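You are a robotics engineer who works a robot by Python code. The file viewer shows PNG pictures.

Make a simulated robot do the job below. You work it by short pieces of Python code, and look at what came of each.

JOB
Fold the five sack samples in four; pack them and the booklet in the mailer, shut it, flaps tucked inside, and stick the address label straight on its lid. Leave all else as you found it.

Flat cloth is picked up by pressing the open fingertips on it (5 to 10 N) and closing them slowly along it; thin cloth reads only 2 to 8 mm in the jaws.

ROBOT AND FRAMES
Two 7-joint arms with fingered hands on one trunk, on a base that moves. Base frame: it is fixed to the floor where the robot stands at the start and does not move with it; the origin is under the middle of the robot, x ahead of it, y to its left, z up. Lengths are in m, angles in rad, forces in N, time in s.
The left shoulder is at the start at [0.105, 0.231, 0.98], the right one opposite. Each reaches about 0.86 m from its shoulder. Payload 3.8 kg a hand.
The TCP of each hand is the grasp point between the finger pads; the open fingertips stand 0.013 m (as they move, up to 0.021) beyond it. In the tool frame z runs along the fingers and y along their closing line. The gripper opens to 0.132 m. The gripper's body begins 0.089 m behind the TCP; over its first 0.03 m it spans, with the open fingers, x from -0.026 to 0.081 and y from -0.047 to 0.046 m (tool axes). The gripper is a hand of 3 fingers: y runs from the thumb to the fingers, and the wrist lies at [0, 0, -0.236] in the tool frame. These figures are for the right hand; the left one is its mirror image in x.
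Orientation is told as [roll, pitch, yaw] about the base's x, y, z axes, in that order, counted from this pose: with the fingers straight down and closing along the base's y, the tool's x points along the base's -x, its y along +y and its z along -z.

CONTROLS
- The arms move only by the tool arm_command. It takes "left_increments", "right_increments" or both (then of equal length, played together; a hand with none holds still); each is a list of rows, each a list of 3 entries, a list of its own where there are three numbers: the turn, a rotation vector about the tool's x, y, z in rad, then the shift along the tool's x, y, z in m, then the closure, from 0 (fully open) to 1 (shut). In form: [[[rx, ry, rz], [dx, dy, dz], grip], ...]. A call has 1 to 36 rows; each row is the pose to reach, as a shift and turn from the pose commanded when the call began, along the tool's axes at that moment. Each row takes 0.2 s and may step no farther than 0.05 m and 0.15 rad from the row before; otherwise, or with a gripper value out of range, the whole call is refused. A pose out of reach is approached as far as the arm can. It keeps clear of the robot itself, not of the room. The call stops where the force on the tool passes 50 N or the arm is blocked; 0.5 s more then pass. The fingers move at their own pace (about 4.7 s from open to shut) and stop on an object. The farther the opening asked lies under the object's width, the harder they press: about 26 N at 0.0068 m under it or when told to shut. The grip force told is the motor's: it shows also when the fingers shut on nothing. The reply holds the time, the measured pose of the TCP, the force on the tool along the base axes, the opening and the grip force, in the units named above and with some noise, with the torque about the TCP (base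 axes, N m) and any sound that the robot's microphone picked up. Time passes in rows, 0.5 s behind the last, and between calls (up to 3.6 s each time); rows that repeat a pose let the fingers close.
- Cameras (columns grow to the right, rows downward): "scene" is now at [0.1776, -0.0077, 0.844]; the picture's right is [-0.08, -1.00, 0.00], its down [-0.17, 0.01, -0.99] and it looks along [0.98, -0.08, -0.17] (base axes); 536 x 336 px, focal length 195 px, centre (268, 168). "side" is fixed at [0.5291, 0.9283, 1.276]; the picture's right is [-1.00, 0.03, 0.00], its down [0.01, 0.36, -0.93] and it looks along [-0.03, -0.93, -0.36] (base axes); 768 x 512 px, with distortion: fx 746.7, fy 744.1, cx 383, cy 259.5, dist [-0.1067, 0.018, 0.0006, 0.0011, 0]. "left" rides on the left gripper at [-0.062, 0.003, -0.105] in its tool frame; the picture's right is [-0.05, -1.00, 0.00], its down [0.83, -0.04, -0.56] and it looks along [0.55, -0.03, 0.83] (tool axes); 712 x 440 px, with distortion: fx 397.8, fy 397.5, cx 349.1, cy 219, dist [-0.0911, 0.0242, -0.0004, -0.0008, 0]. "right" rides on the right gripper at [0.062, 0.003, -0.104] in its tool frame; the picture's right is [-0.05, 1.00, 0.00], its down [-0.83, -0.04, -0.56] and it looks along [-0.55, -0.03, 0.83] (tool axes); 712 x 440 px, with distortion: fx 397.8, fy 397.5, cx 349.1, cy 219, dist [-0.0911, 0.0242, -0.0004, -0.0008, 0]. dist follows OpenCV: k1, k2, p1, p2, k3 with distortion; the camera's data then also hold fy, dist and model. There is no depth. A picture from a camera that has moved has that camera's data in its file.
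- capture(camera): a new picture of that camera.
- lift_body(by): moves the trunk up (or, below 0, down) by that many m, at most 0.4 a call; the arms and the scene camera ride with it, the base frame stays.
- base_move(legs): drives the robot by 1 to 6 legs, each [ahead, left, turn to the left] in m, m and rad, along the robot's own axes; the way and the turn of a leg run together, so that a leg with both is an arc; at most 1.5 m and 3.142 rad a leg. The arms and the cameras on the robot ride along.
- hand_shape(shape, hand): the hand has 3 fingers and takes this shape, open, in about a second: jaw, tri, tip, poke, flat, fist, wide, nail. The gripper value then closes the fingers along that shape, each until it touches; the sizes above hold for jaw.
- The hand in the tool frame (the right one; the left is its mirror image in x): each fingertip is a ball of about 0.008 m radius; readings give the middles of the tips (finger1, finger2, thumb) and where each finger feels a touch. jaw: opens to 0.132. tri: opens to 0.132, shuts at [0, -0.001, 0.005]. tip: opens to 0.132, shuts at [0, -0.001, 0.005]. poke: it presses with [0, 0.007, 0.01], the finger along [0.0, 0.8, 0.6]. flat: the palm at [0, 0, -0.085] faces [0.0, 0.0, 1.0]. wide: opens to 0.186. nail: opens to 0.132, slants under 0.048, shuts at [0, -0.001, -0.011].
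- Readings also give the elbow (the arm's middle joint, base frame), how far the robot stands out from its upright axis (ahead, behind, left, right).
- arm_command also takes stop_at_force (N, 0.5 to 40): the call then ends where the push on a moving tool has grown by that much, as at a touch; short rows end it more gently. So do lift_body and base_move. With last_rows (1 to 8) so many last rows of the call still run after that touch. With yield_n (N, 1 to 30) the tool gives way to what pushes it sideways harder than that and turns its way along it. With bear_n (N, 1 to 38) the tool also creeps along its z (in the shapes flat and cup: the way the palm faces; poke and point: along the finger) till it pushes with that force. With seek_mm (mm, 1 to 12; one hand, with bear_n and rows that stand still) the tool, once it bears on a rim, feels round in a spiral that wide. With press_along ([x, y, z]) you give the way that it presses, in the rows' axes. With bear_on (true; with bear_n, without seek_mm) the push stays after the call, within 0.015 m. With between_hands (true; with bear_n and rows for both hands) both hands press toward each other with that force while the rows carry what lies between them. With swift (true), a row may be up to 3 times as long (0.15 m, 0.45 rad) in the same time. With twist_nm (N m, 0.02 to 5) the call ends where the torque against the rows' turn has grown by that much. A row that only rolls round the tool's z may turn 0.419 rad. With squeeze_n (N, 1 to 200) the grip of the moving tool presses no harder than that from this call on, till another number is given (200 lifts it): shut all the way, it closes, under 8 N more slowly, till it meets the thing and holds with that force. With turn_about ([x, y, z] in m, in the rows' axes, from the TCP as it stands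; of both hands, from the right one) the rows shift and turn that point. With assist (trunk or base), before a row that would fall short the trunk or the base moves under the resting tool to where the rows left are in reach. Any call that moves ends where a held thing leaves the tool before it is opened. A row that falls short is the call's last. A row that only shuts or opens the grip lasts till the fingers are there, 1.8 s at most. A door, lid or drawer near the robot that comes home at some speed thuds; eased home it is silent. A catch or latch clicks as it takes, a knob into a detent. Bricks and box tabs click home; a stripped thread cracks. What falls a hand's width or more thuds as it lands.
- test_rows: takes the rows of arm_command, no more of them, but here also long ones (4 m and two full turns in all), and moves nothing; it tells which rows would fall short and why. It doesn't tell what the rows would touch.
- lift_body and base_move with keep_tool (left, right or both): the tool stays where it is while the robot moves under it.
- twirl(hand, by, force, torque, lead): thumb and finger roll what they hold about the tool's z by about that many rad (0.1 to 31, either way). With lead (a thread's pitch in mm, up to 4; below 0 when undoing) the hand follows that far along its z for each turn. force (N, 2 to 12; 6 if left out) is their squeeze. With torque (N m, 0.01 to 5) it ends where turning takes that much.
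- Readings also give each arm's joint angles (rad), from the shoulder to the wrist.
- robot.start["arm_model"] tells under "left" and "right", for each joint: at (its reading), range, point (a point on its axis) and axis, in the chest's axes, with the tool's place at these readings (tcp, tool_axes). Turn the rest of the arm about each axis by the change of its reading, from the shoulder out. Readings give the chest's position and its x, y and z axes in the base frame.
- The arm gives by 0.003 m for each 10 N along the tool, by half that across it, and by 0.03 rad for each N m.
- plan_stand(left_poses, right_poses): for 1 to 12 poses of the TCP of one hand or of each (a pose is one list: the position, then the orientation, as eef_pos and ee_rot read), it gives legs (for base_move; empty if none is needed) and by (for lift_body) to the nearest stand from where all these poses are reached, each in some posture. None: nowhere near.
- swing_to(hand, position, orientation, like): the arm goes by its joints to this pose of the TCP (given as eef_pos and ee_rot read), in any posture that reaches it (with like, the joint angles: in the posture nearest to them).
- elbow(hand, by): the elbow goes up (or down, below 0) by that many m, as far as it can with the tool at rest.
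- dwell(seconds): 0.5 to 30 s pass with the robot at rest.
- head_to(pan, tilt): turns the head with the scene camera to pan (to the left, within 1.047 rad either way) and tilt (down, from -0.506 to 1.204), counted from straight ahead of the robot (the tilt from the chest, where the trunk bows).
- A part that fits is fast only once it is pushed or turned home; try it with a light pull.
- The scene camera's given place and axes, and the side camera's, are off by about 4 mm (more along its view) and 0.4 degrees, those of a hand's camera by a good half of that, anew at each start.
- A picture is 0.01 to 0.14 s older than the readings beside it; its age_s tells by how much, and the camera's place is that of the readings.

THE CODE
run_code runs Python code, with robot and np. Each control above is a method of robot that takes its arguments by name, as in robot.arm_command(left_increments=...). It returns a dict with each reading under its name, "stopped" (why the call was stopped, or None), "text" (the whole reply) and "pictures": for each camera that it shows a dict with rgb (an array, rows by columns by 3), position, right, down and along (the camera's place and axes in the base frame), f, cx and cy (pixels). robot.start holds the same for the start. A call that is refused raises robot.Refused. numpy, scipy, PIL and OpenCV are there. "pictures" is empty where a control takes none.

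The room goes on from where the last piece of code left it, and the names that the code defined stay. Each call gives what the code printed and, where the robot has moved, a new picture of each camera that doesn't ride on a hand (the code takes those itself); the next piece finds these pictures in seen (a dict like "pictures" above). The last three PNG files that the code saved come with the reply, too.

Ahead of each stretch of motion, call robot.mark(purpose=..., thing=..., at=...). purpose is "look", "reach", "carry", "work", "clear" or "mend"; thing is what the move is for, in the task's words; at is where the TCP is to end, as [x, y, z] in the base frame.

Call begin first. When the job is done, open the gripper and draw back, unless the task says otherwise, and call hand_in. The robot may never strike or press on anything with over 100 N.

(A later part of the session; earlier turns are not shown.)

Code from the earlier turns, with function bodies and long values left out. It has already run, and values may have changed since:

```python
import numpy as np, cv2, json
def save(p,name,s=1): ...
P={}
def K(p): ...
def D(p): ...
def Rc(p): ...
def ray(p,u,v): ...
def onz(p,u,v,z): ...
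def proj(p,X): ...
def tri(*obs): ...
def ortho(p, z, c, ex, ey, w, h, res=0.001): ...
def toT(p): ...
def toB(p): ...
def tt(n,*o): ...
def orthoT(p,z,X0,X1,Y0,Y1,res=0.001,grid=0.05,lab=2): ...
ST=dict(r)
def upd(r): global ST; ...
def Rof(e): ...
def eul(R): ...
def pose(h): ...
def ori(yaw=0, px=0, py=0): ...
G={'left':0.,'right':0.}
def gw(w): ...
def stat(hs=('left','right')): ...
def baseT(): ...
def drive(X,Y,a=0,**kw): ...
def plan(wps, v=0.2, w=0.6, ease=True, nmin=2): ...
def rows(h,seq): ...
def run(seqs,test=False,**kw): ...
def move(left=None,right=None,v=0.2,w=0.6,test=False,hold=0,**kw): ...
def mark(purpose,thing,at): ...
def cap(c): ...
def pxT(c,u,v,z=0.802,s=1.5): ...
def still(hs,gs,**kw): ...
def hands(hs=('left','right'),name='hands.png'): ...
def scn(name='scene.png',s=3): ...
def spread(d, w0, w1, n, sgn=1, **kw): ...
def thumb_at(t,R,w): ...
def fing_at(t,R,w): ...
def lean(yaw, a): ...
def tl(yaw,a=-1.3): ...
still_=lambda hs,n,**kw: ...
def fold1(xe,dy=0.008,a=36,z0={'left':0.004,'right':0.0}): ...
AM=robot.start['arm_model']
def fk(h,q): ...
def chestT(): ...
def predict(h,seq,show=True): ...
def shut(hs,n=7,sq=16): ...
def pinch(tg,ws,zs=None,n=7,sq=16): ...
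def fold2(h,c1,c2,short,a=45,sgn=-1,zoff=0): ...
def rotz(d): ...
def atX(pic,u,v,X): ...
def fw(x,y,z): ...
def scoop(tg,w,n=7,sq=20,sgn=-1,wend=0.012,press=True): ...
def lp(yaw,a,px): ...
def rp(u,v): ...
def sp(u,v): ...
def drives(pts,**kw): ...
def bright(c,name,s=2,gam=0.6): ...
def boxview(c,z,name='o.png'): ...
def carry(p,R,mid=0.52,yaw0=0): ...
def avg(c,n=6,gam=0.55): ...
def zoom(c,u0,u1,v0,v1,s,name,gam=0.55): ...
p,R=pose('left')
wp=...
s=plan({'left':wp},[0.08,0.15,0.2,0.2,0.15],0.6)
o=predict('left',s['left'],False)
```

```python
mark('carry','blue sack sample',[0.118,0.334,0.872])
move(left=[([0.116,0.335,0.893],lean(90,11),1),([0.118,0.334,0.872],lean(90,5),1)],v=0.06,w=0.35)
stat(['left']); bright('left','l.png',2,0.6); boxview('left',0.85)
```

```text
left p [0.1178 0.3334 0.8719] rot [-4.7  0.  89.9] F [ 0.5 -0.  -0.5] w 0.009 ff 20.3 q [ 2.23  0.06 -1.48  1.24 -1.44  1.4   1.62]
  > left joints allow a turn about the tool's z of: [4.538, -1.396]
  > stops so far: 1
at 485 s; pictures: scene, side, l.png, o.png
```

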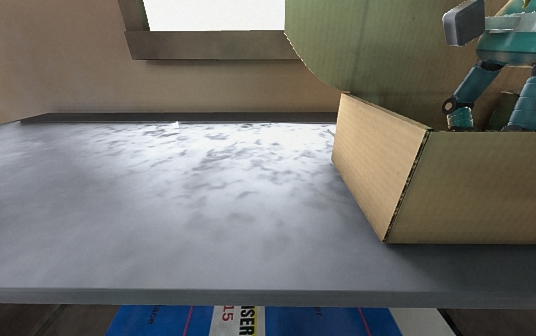

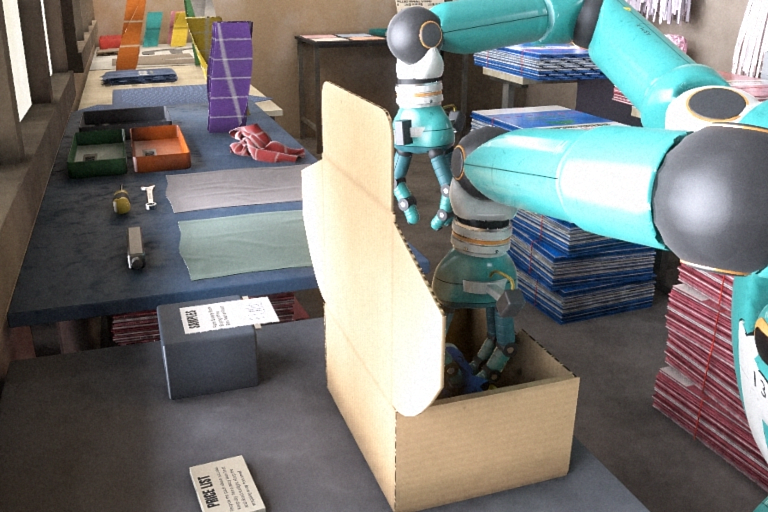

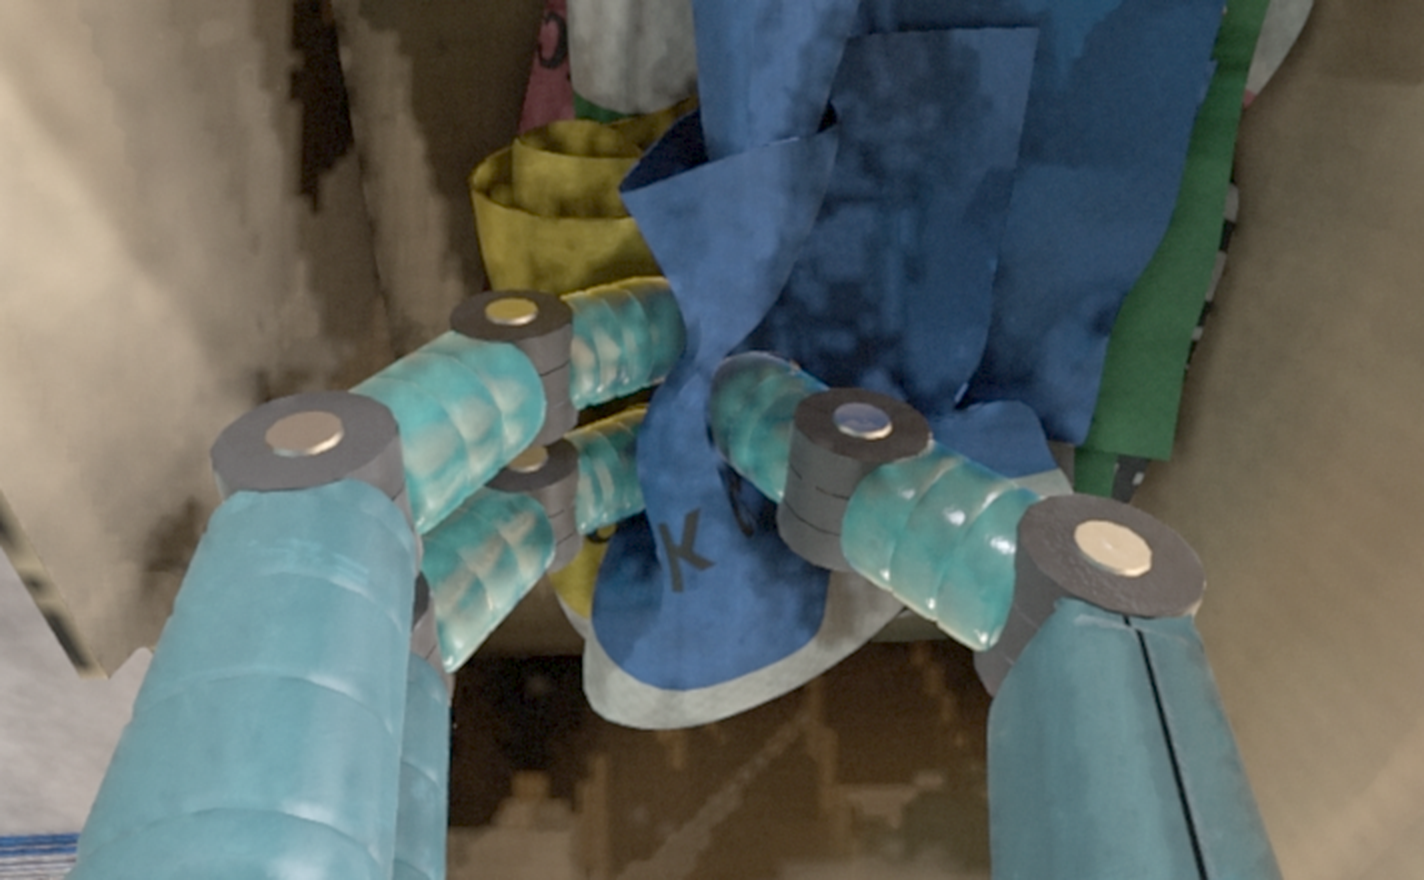

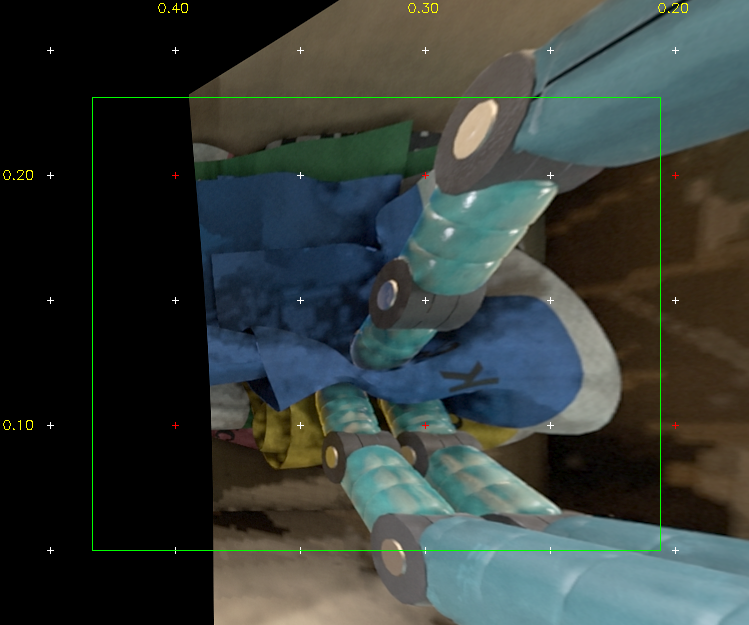

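```python
mark('clear','blue sack sample',[0.14,0.375,0.985])
move(left=[([0.126,0.333,0.868],lean(90,3),1)],v=0.05)
run({'left':[(*pose('left'),gw(0.028))]*2})
move(left=[([0.125,0.334,0.90],lean(90,3),gw(0.03)),([0.14,0.375,0.985],lean(90,3),gw(0.04))],v=[0.06,0.15])
stat(['left']); bright('left','l.png',2,0.6); boxview('left',0.855); zoom('left',200,500,0,280,5,'z.png',0.6)
```

```text
left p [0.1404 0.3743 0.9845] rot [-2.8 -0.2 90.3] F [ 0.4 -0.1 -0.8] w 0.0405 ff 0.0 q [ 2.34  0.23 -1.35  1.26 -1.31  1.58  1.53]
  > left joints allow a turn about the tool's z of: [4.538, -1.92]
  > stops so far: 1
at 489 s; pictures: scene, side, l.png, o.png, z.png
```

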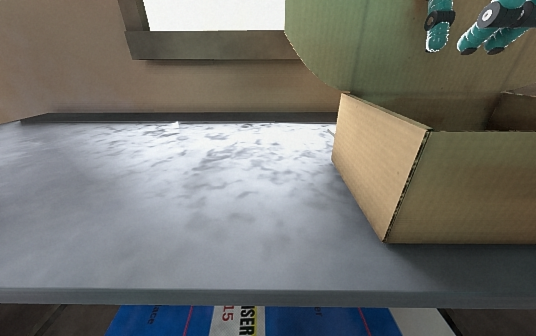

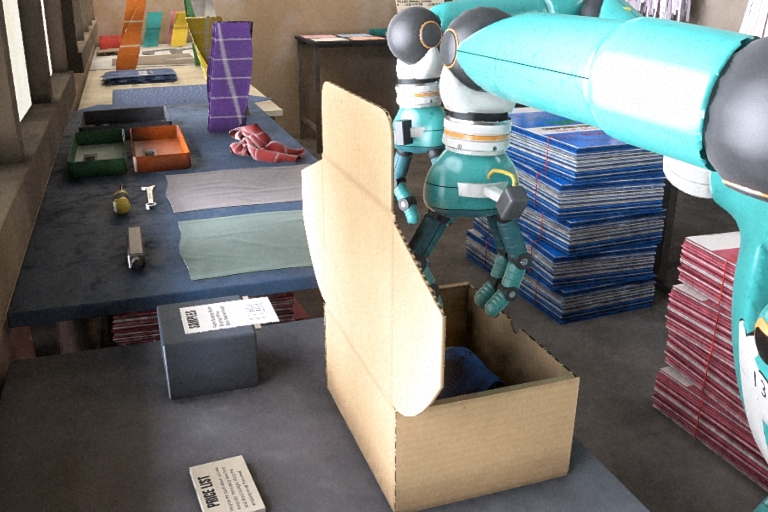

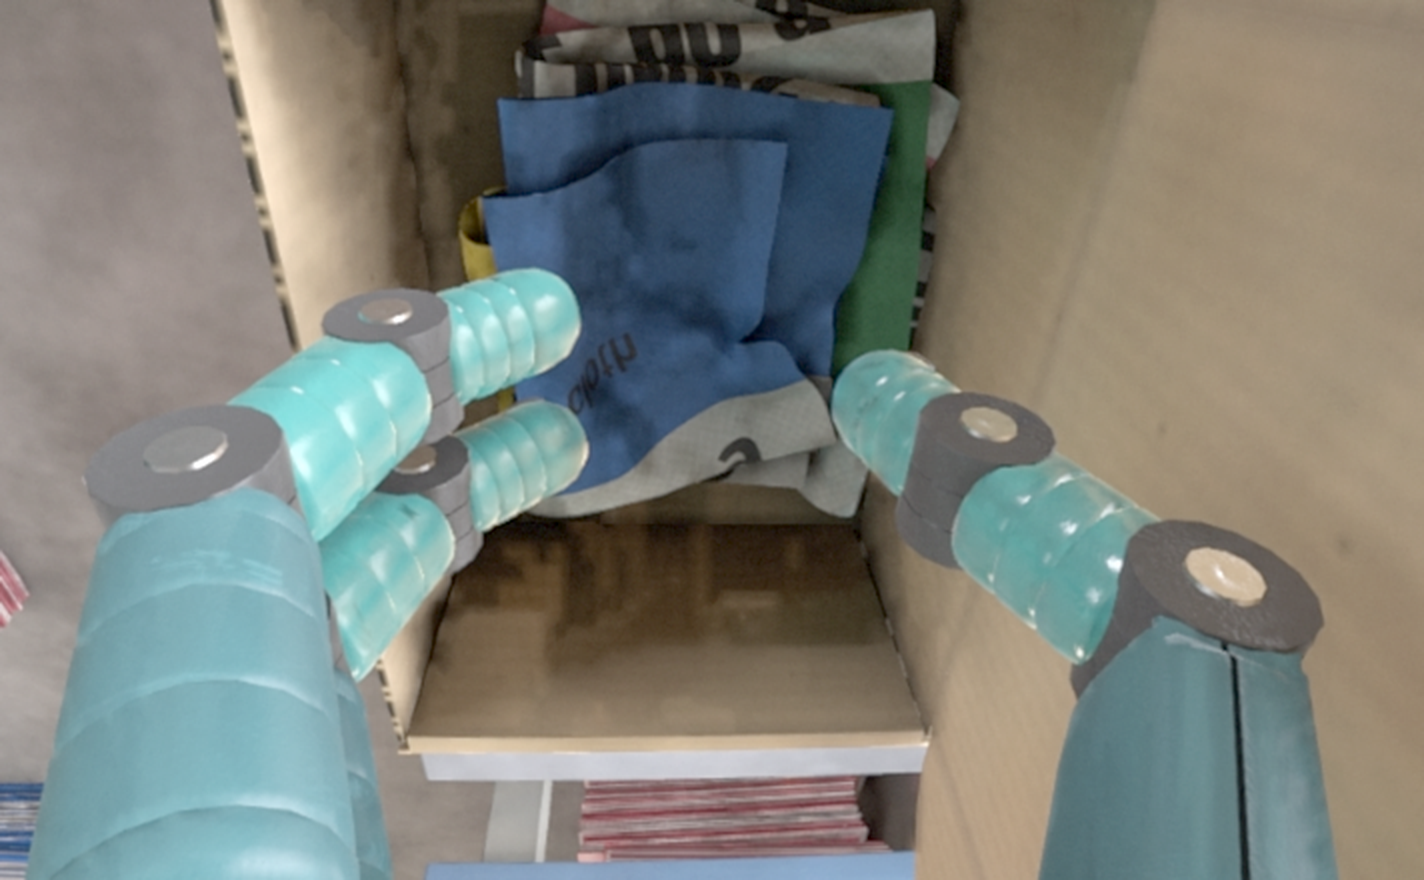

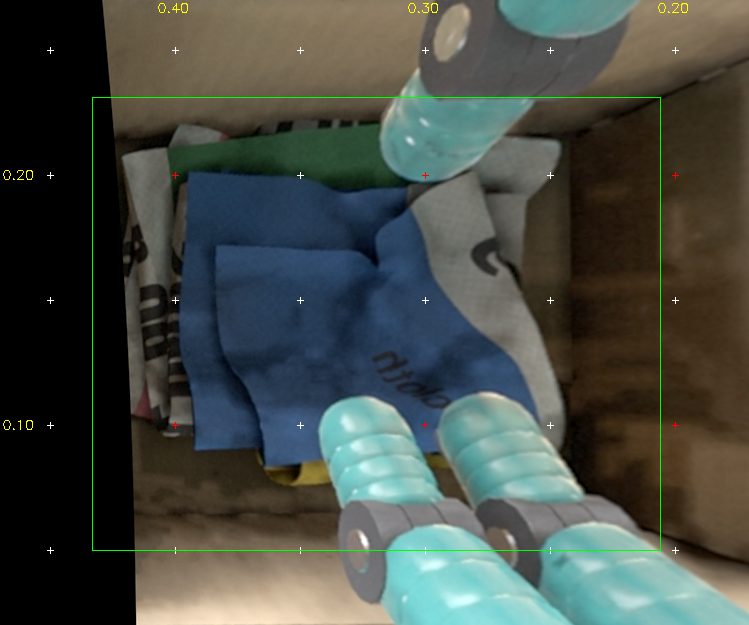

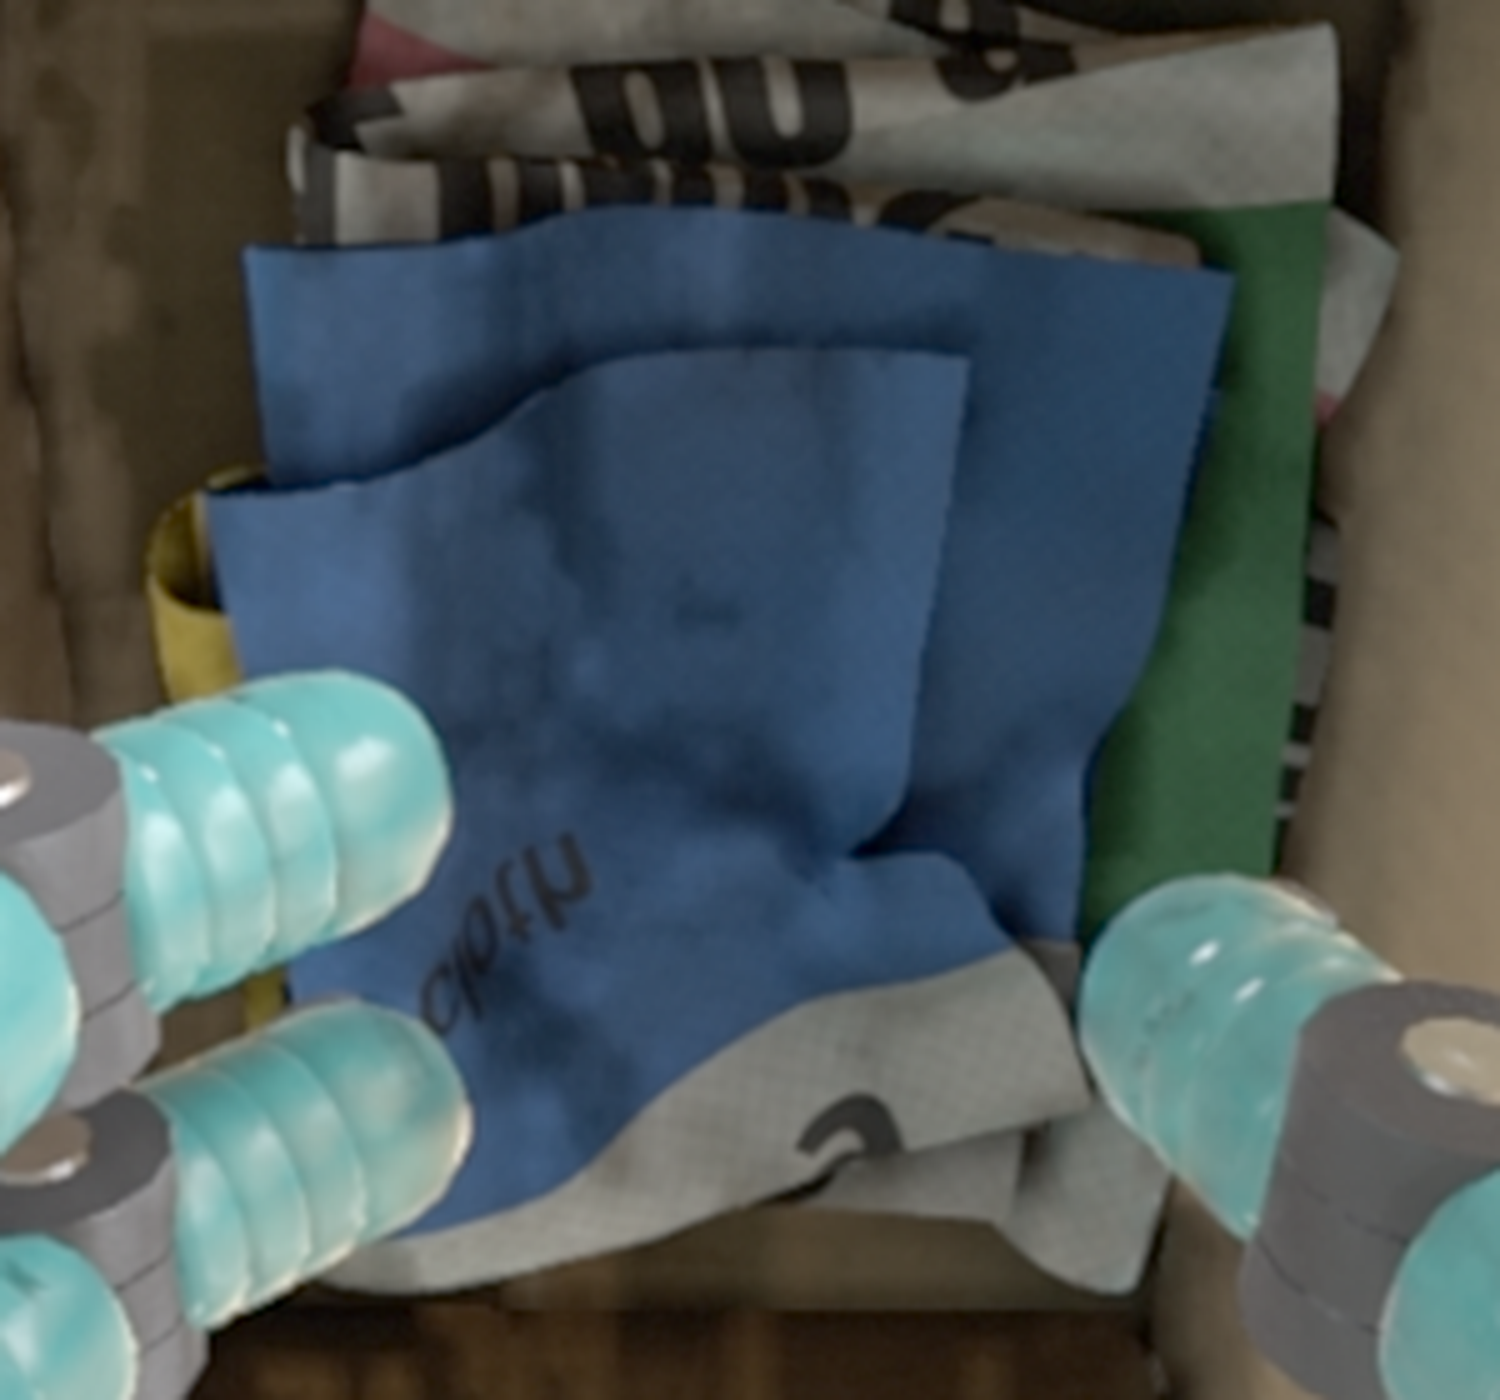

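```python
R=lean(90,20); t=fing_at([0.143,0.353,0.858],R,0.018); print(t)
mark('mend','blue sack sample in the mailer',t-[0,0,0.015])
move(left=[(t+[-0.003,0.005,0.05],lean(90,16),gw(0.02)),(t,R,gw(0.018))],v=0.12)
move(left=[(t-[0,0,0.026],R,None)],v=0.012,stop_at_force=1.0)
stat(['left']); bright('left','l.png',2,0.6)
```

```text
[0.1573 0.353  0.8685]
STOPPED: stopped in row 10 (left hand): the force on the tool changed by as much as was asked; the commanded pose now lies on the row's line, as far along as the tool got
left p [0.1573 0.3534 0.8503] rot [-20.1   0.1  89.9] F [ 0.8  0.7 -0.5] w 0.0183 ff 0.1 q [ 2.26  0.1  -1.62  1.4  -1.68  1.31  1.81]
  > left joints allow a turn about the tool's z of: [4.712, -1.222]
  > stops so far: 1
  > stopped in row 10 (left hand): the force on the tool changed by as much as was asked; the commanded pose now lies on the row's line, as far along as the tool got
at 493 s; pictures: scene, side, l.png
```

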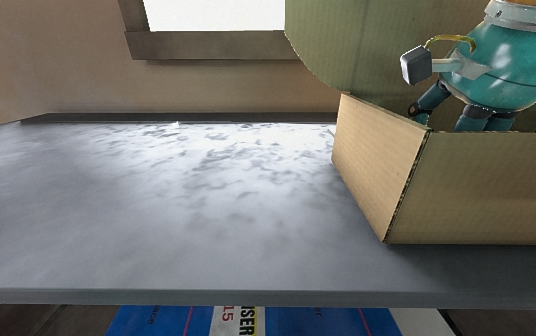

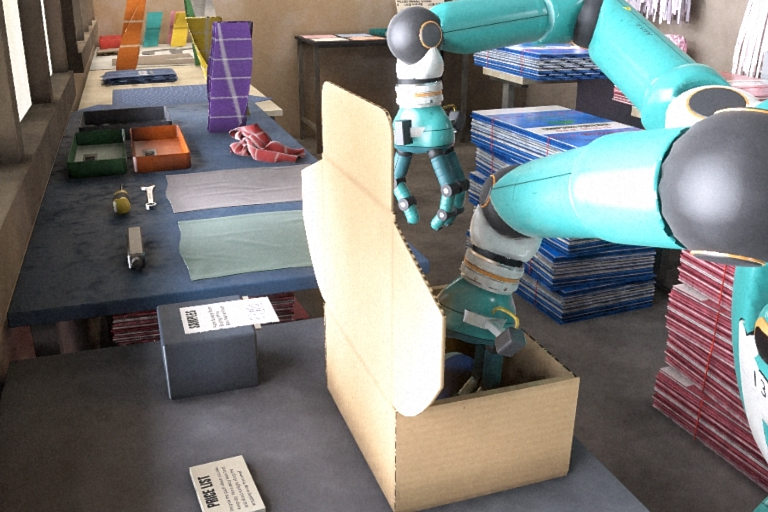

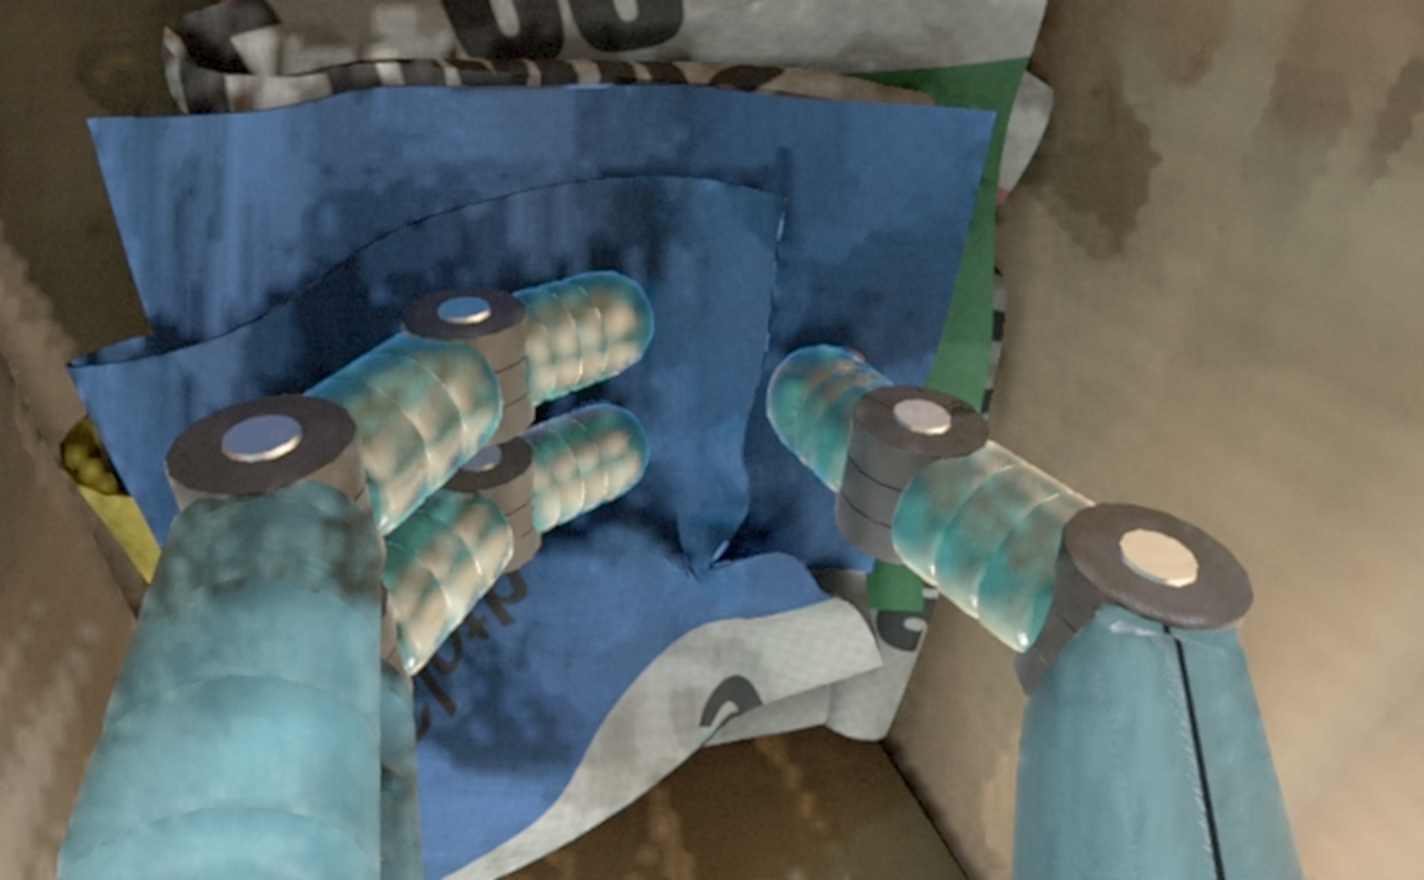

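```python
p,R=pose('left'); mark('mend','blue sack sample in the mailer',p+[0.028,0.009,0])
move(left=[(p+[0.028,0.009,0.0005],R,None)],v=0.03)
stat(['left']); bright('left','l.png',2,0.6)
```

```text
left p [0.1859 0.3626 0.8515] rot [-20.1   0.2  89.9] F [ 0.9  0.8 -0.8] w 0.0183 ff 0.0 q [ 2.24  0.13 -1.63  1.35 -1.68  1.29  1.73]
  > left joints allow a turn about the tool's z of: [4.712, -1.222]
  > stops so far: 1
at 495 s; pictures: scene, side, l.png
```

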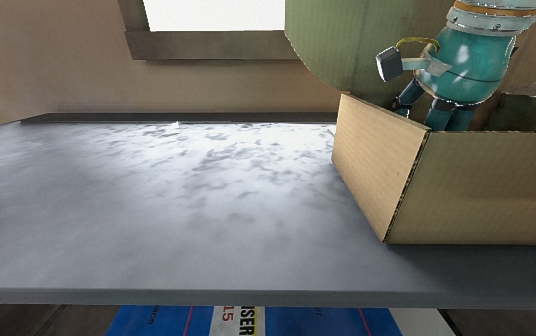

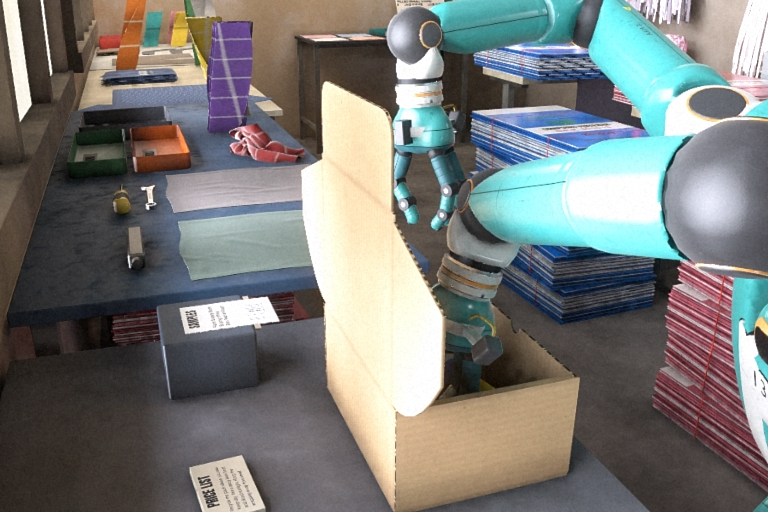

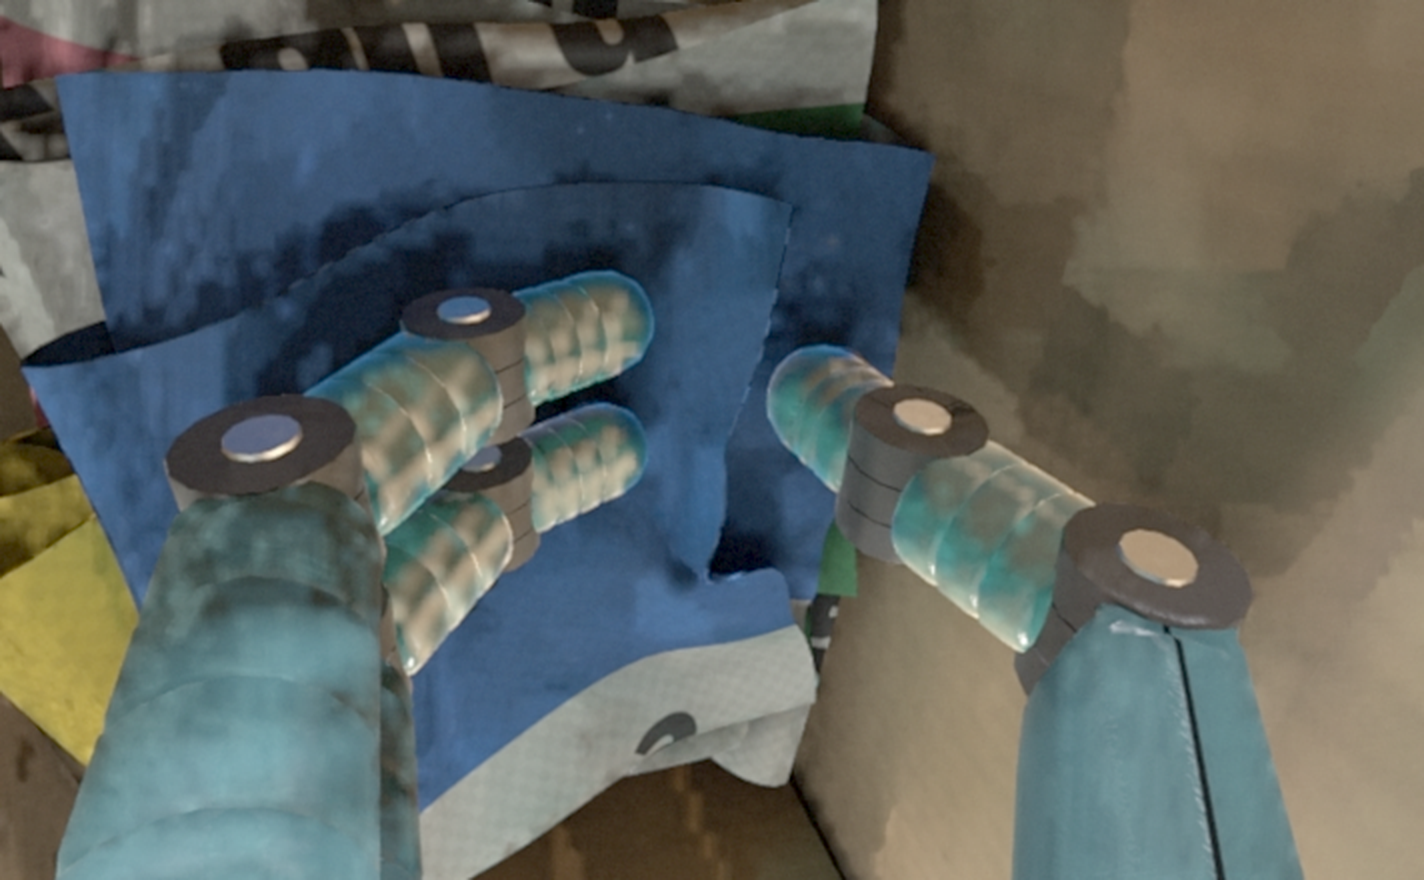

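```python
R=lean(90,25); t=fing_at([0.183,0.363,0.8412],R,0.018); print(t)
mark('mend','blue sack sample in the mailer',t)
move(left=[(t,R,None)],v=0.03,w=0.2); stat(['left'])
mark('clear','blue sack sample',[0.145,0.41,0.985])
move(left=[(t+[-0.003,0,0.03],lean(90,22),None),([0.16,0.375,0.95],lean(90,10),gw(0.03)),([0.145,0.41,0.985],lean(90,3),gw(0.05))],v=0.14)
stat(['left']); bright('left','l.png',2,0.6); boxview('left',0.845)
```

```text
[0.1963 0.363  0.8529]
left p [0.1959 0.3626 0.8524] rot [-24.7  -0.4  90.4] F [ 0.8  0.9 -0.9] w 0.0183 ff 0.1 q [ 2.26  0.11 -1.66  1.36 -1.74  1.29  1.79]
  > left joints allow a turn about the tool's z of: [4.712, -1.222]
  > stops so far: 1
left p [0.1442 0.4103 0.9853] rot [-3.2 -0.1 89.7] F [ 0.3 -0.1 -0.7] w 0.0495 ff 0.0 q [ 2.33  0.35 -1.37  1.41 -1.3   1.56  1.55]
  > left joints allow a turn about the tool's z of: [4.538, -1.92]
  > stops so far: 1
at 497 s; pictures: scene, side, l.png, o.png
```

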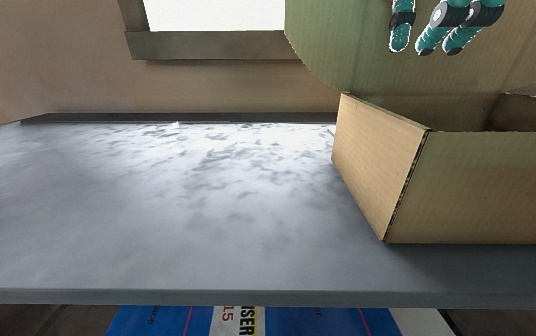

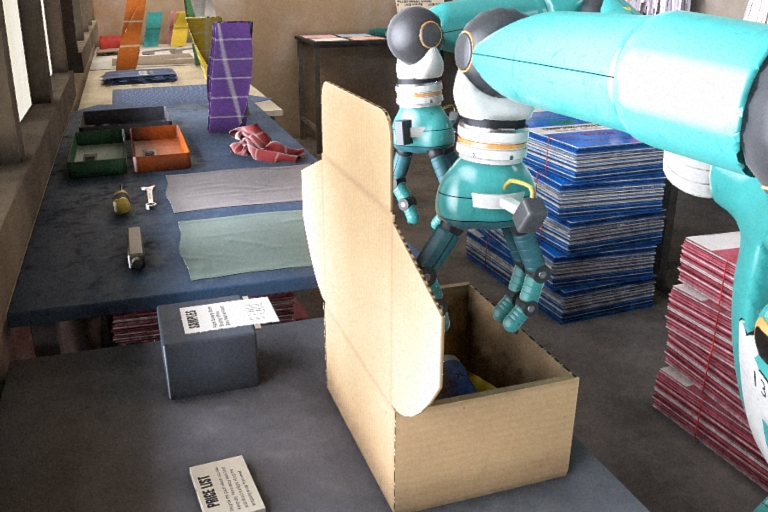

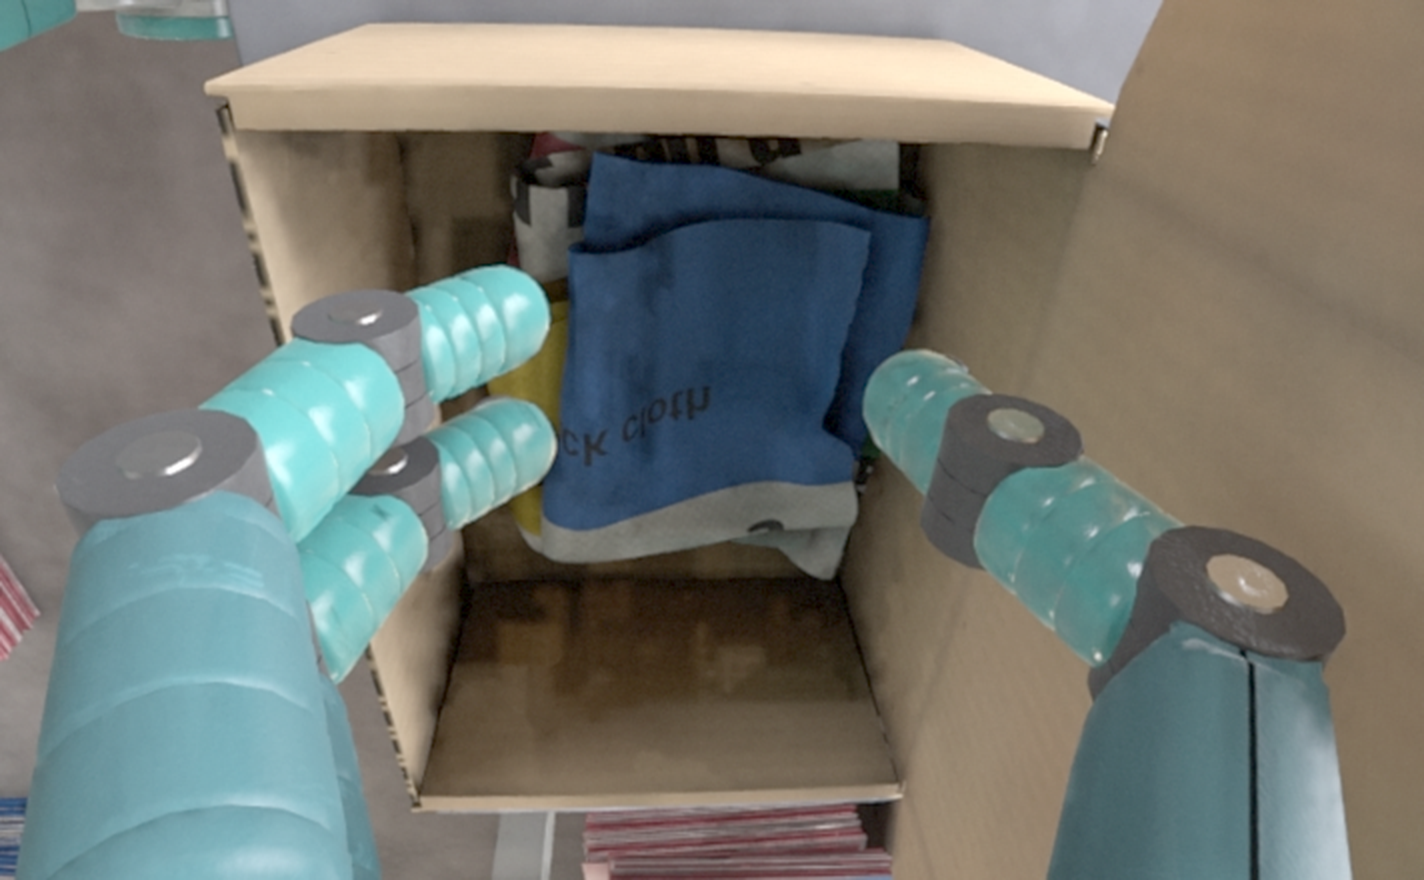

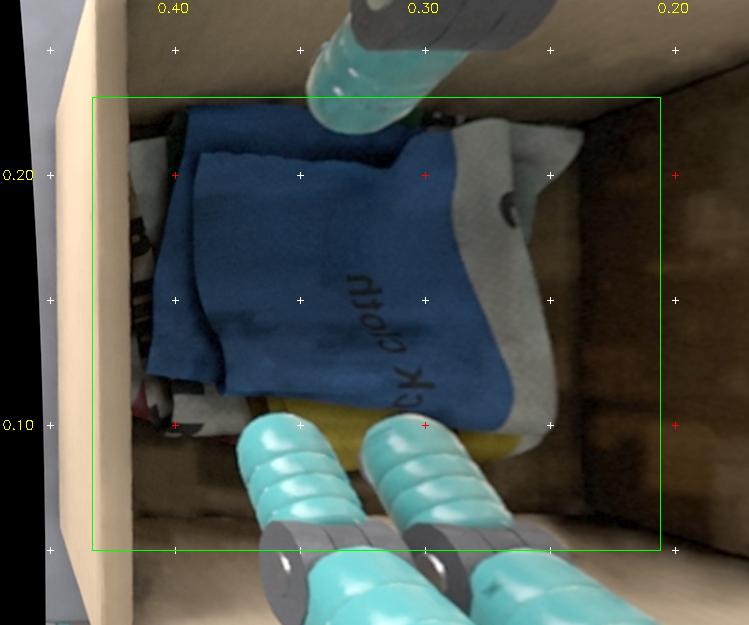

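```python
zoom('side',170,290,440,512,12,'z.png',0.8)
print([l for l in ST['text'].split('\n') if l.startswith(('trunk','robot x','stands','chest','head'))])
c,C=chestT(); p,R,pp=fk('left',np.array(ST['left_joint angles'])); pp=[c+C@x for x in pp]
print(np.round(pp,3)); print(np.linalg.norm(pp[3]-pp[1]),np.linalg.norm(pp[5]-pp[3]))
print(np.round(AM['left']['range'],2)); print(np.round(AM['right']['range'],2))
```

```text
['trunk travel left (down, up): [-0.399, 0.083]', 'robot x, y, heading: [-0.0206, 0.3206, 0.305]', 'stands out: [0.49, 0.28, 0.3, 0.61]', 'chest position: [0.0128, 0.3341, 1.0995]', 'chest axes: [[0.8708, 0.2763, -0.4066], [-0.3024, 0.9532, 0.0001], [0.3876, 0.1228, 0.9136]]', 'head pan, tilt: [0.002, 0.497]']
[[-0.227  0.724  1.091]
 [-0.201  0.783  1.115]
 [-0.11   0.769  1.146]
 [ 0.098  0.707  1.216]
 [ 0.127  0.612  1.225]
 [ 0.131  0.41   1.222]
 [ 0.134  0.41   1.167]]
0.32371070519478184 0.2991296728727959
[[-1.15  2.97]
 [-0.4   2.57]
 [-2.57  2.57]
 [ 0.03  2.51]
 [-2.86  2.86]
 [-2.01  2.01]
 [-3.    3.  ]]
[[-1.15  2.97]
 [-0.4   2.57]
 [-2.57  2.57]
 [ 0.03  2.51]
 [-2.86  2.86]
 [-2.01  2.01]
 [-3.    3.  ]]
at 497 s; pictures: z.png
```

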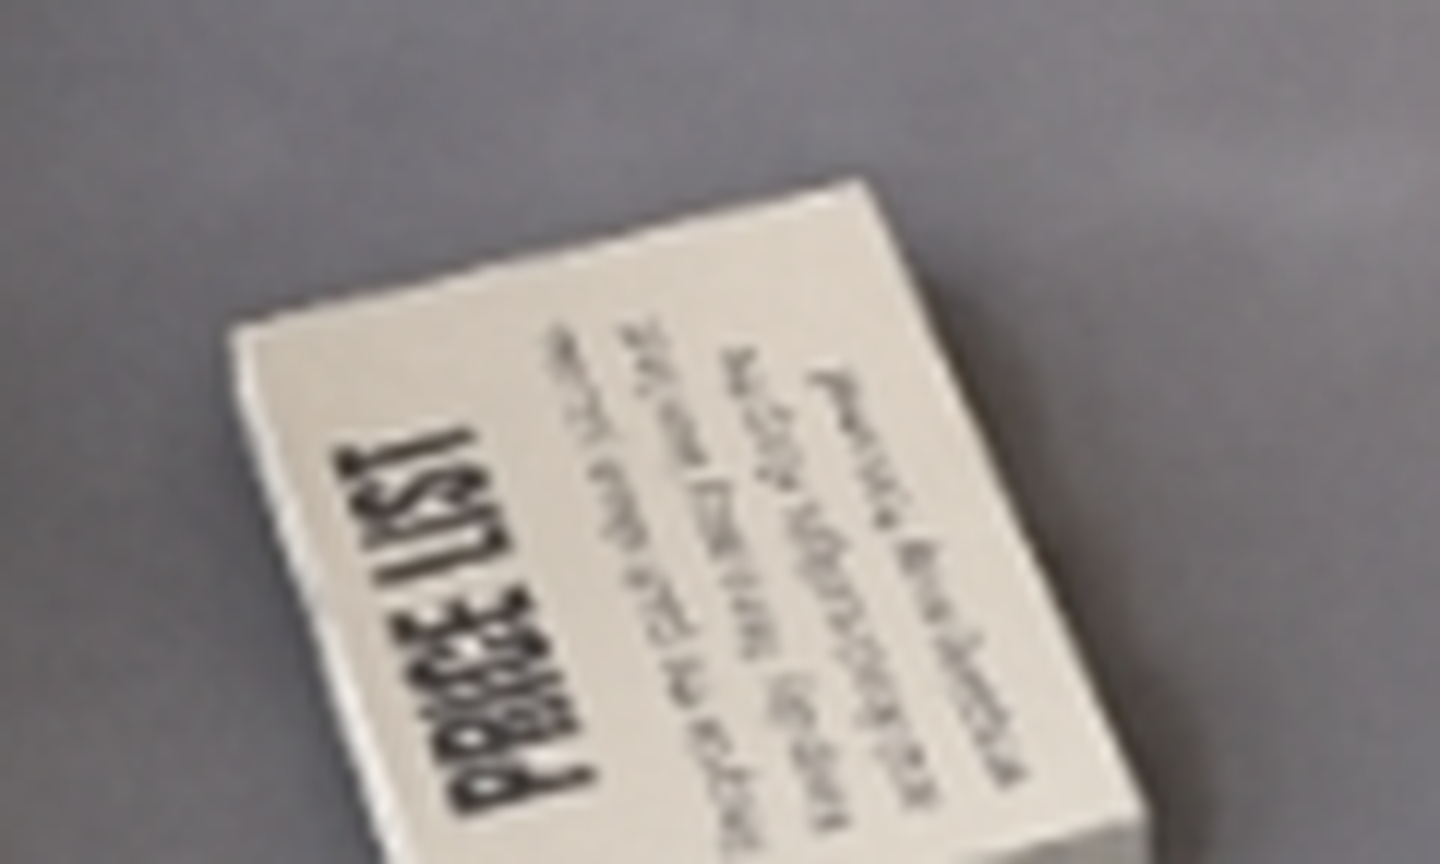

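```python
def lidpts():
    out=[]
    for y in np.arange(0.207,0.431,0.01):
        for z in np.arange(0.80,1.205,0.01): out.append([0.236,y,z])
    for d in np.arange(0,0.108,0.006):
        z0=0.915+0.08*(1-np.sqrt(max(0,1-(d/0.115)**2)))/0.63; z1=1.095-0.045*d/0.107
        for z in np.arange(min(z0,0.995),z1+0.001,0.008): out+= [[0.236,0.43+d,z],[0.236,0.207-d,z]]
    for x in np.arange(0.047,0.235,0.01):
        for z in (0.86,0.89,0.915): out+=[[x,0.441,z],[x,0.195,z]]
    for y in np.arange(0.195,0.441,0.01): out.append([0.047,y,0.915])
    return np.array(out)
LP=lidpts()
def segd(Pn,a,b):
    ab=b-a; t=np.clip((Pn-a)@ab/(ab@ab),0,1); return np.linalg.norm(Pn-(a+t[:,None]*ab),axis=1).min()
def clear(h,seq,o,Pn=None,w=0.07):
    Pn=LP if Pn is None else Pn; res=[]; sx=-1 if h=='left' else 1
    for (p,R,g),(q,e,wr,err) in zip(seq,o):
        T=lambda v:p+R@np.array(v); w=0.132*(1-g); k=0.04+0.3*w
        d=[segd(Pn,e,wr)-0.042,segd(Pn,wr,T([0,0,-0.13]))-0.04,segd(Pn,T([0,-0.02,-0.105]),T([0,0.02,-0.105]))-0.03,segd(Pn,T([sx*0.03,0,-0.108]),T([sx*0.064,0,-0.105]))-0.022,
           min(min(segd(Pn,T([x,s*(w/2+0.008),0.005]),T([x,s*k,-0.042])),segd(Pn,T([x,s*k,-0.042]),T([x,s*0.033,-0.09]))) for x,s in ((0.012,1),(-0.012,1),(0,-1)))-0.012]
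        res.append(d+[err])
    return np.array(res)
pr=lambda yaw,a,phi: rotz(phi)@ori(yaw,0,-a)
for u,v in [(232,330),(240,405),(862,178),(1140,805)]: print(pxT('side',170+u/12,440+v/12,0.811,1).round(4),pxT('side',170+u/12,440+v/12,0.803,1).round(4))
for a,phi in [(50,8),(55,8),(60,8),(60,15),(65,8),(65,15)]:
    g=gw(0.075)
    wp=[([0.15,0.56,0.985],lean(50,0),g),([0.2,0.665,0.96],ori(0,0,-8),g),([0.33,0.63,0.91],pr(-50,30,0),g),([0.372,0.50,0.87],pr(-85,a-5,phi),g),([0.379,0.37,0.82],pr(-90,a,phi),g)]
    s=plan({'left':wp},0.25,0.65)['left']; o=predict('left',s,False); r=clear('left',s,o)
    print(a,phi,len(s),'min',r.min(0)[:5].round(3),'err',r[:,5].max().round(4),o[-1][0].round(2),o[-1][1].round(3),o[-1][2].round(3))
```

```text
[0.413  0.3215 0.811 ] [0.4128 0.3104 0.803 ]
[0.4133 0.3321 0.811 ] [0.4131 0.3211 0.803 ]
[0.3587 0.316  0.811 ] [0.3575 0.3047 0.803 ]
[0.3508 0.4045 0.811 ] [0.3495 0.3948 0.803 ]
50 8 31 min [0.033 0.058 0.046 0.064 0.024] err 0.0001 [ 1.72  0.15 -0.92  0.48 -1.32  0.94 -2.67] [0.1   0.701 1.016] [0.354 0.549 0.972]
55 8 31 min [0.044 0.058 0.046 0.064 0.024] err 0.0001 [ 1.67  0.17 -0.87  0.53 -1.28  0.9  -2.73] [0.098 0.714 1.001] [0.352 0.562 0.956]
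60 8 32 min [0.056 0.058 0.046 0.064 0.024] err 0.0001 [ 1.62  0.17 -0.82  0.54 -1.23  0.88 -2.82] [0.095 0.72  0.988] [0.35  0.573 0.938]
60 15 31 min [0.051 0.058 0.046 0.064 0.024] err 0.0001 [ 1.55  0.26 -0.9   0.81 -1.37  0.7  -2.52] [0.093 0.753 0.971] [0.326 0.568 0.938]
65 8 33 min [0.064 0.058 0.046 0.064 0.024] err 0.0001 [ 1.58  0.16 -0.75  0.52 -1.17  0.88 -2.93] [0.091 0.722 0.977] [0.349 0.582 0.92 ]
65 15 32 min [0.063 0.058 0.046 0.064 0.024] err 0.0001 [ 1.5   0.25 -0.83  0.81 -1.31  0.68 -2.64] [0.086 0.756 0.955] [0.323 0.577 0.92 ]
at 497 s; pictures: none, as the robot has not moved
```

```python
mark('reach','booklet',[0.386,0.367,0.815])
g=gw(0.10)
wp=[([0.15,0.56,0.985],lean(50,0),gw(0.06)),([0.2,0.665,0.96],ori(0,0,-8),gw(0.085)),([0.325,0.63,0.915],pr(-50,30,0),gw(0.11)),([0.368,0.53,0.885],pr(-80,43,8),0)]
s=plan({'left':wp},0.25,0.65); o=predict('left',s['left'],False); r=clear('left',s['left'],o); print(r.min(0).round(3),r[:,5].max())
if r[:,:5].min()>0.015:
    run(s); stat(['left']); upd(robot.hand_shape(shape='tip',hand='left')); G['left']=0; stat(['left']); print(ST['left_fingertips'])
    bright('left','l.png',2,0.9); save(cap('side'),'side.png',2)
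```

```text
[0.064 0.058 0.046 0.064 0.026 0.   ] 3.3197535733275526e-05
left p [0.3686 0.5295 0.8844] rot [ -9.2 -42.3 -68.5] F [ 1.5  0.1 -3.8] w 0.132 ff 0.2 q [ 1.64  0.66 -0.95  1.11 -1.36  1.11 -2.2 ]
  > left joints allow a turn about the tool's z of: [0.698, -6.109]
  > stops so far: 1
left p [0.3684 0.5301 0.884 ] rot [ -9.3 -42.2 -68.4] F [ 1.7  0.1 -4. ] w 0.132 ff 0.1 q [ 1.64  0.66 -0.95  1.11 -1.36  1.11 -2.2 ]
  > stops so far: 1
[[-0.0117, 0.0745, 0.0057], [0.0124, 0.0732, 0.0046], [0.0002, -0.0746, 0.0041]]
at 504 s; pictures: scene, side, l.png, side.png
```

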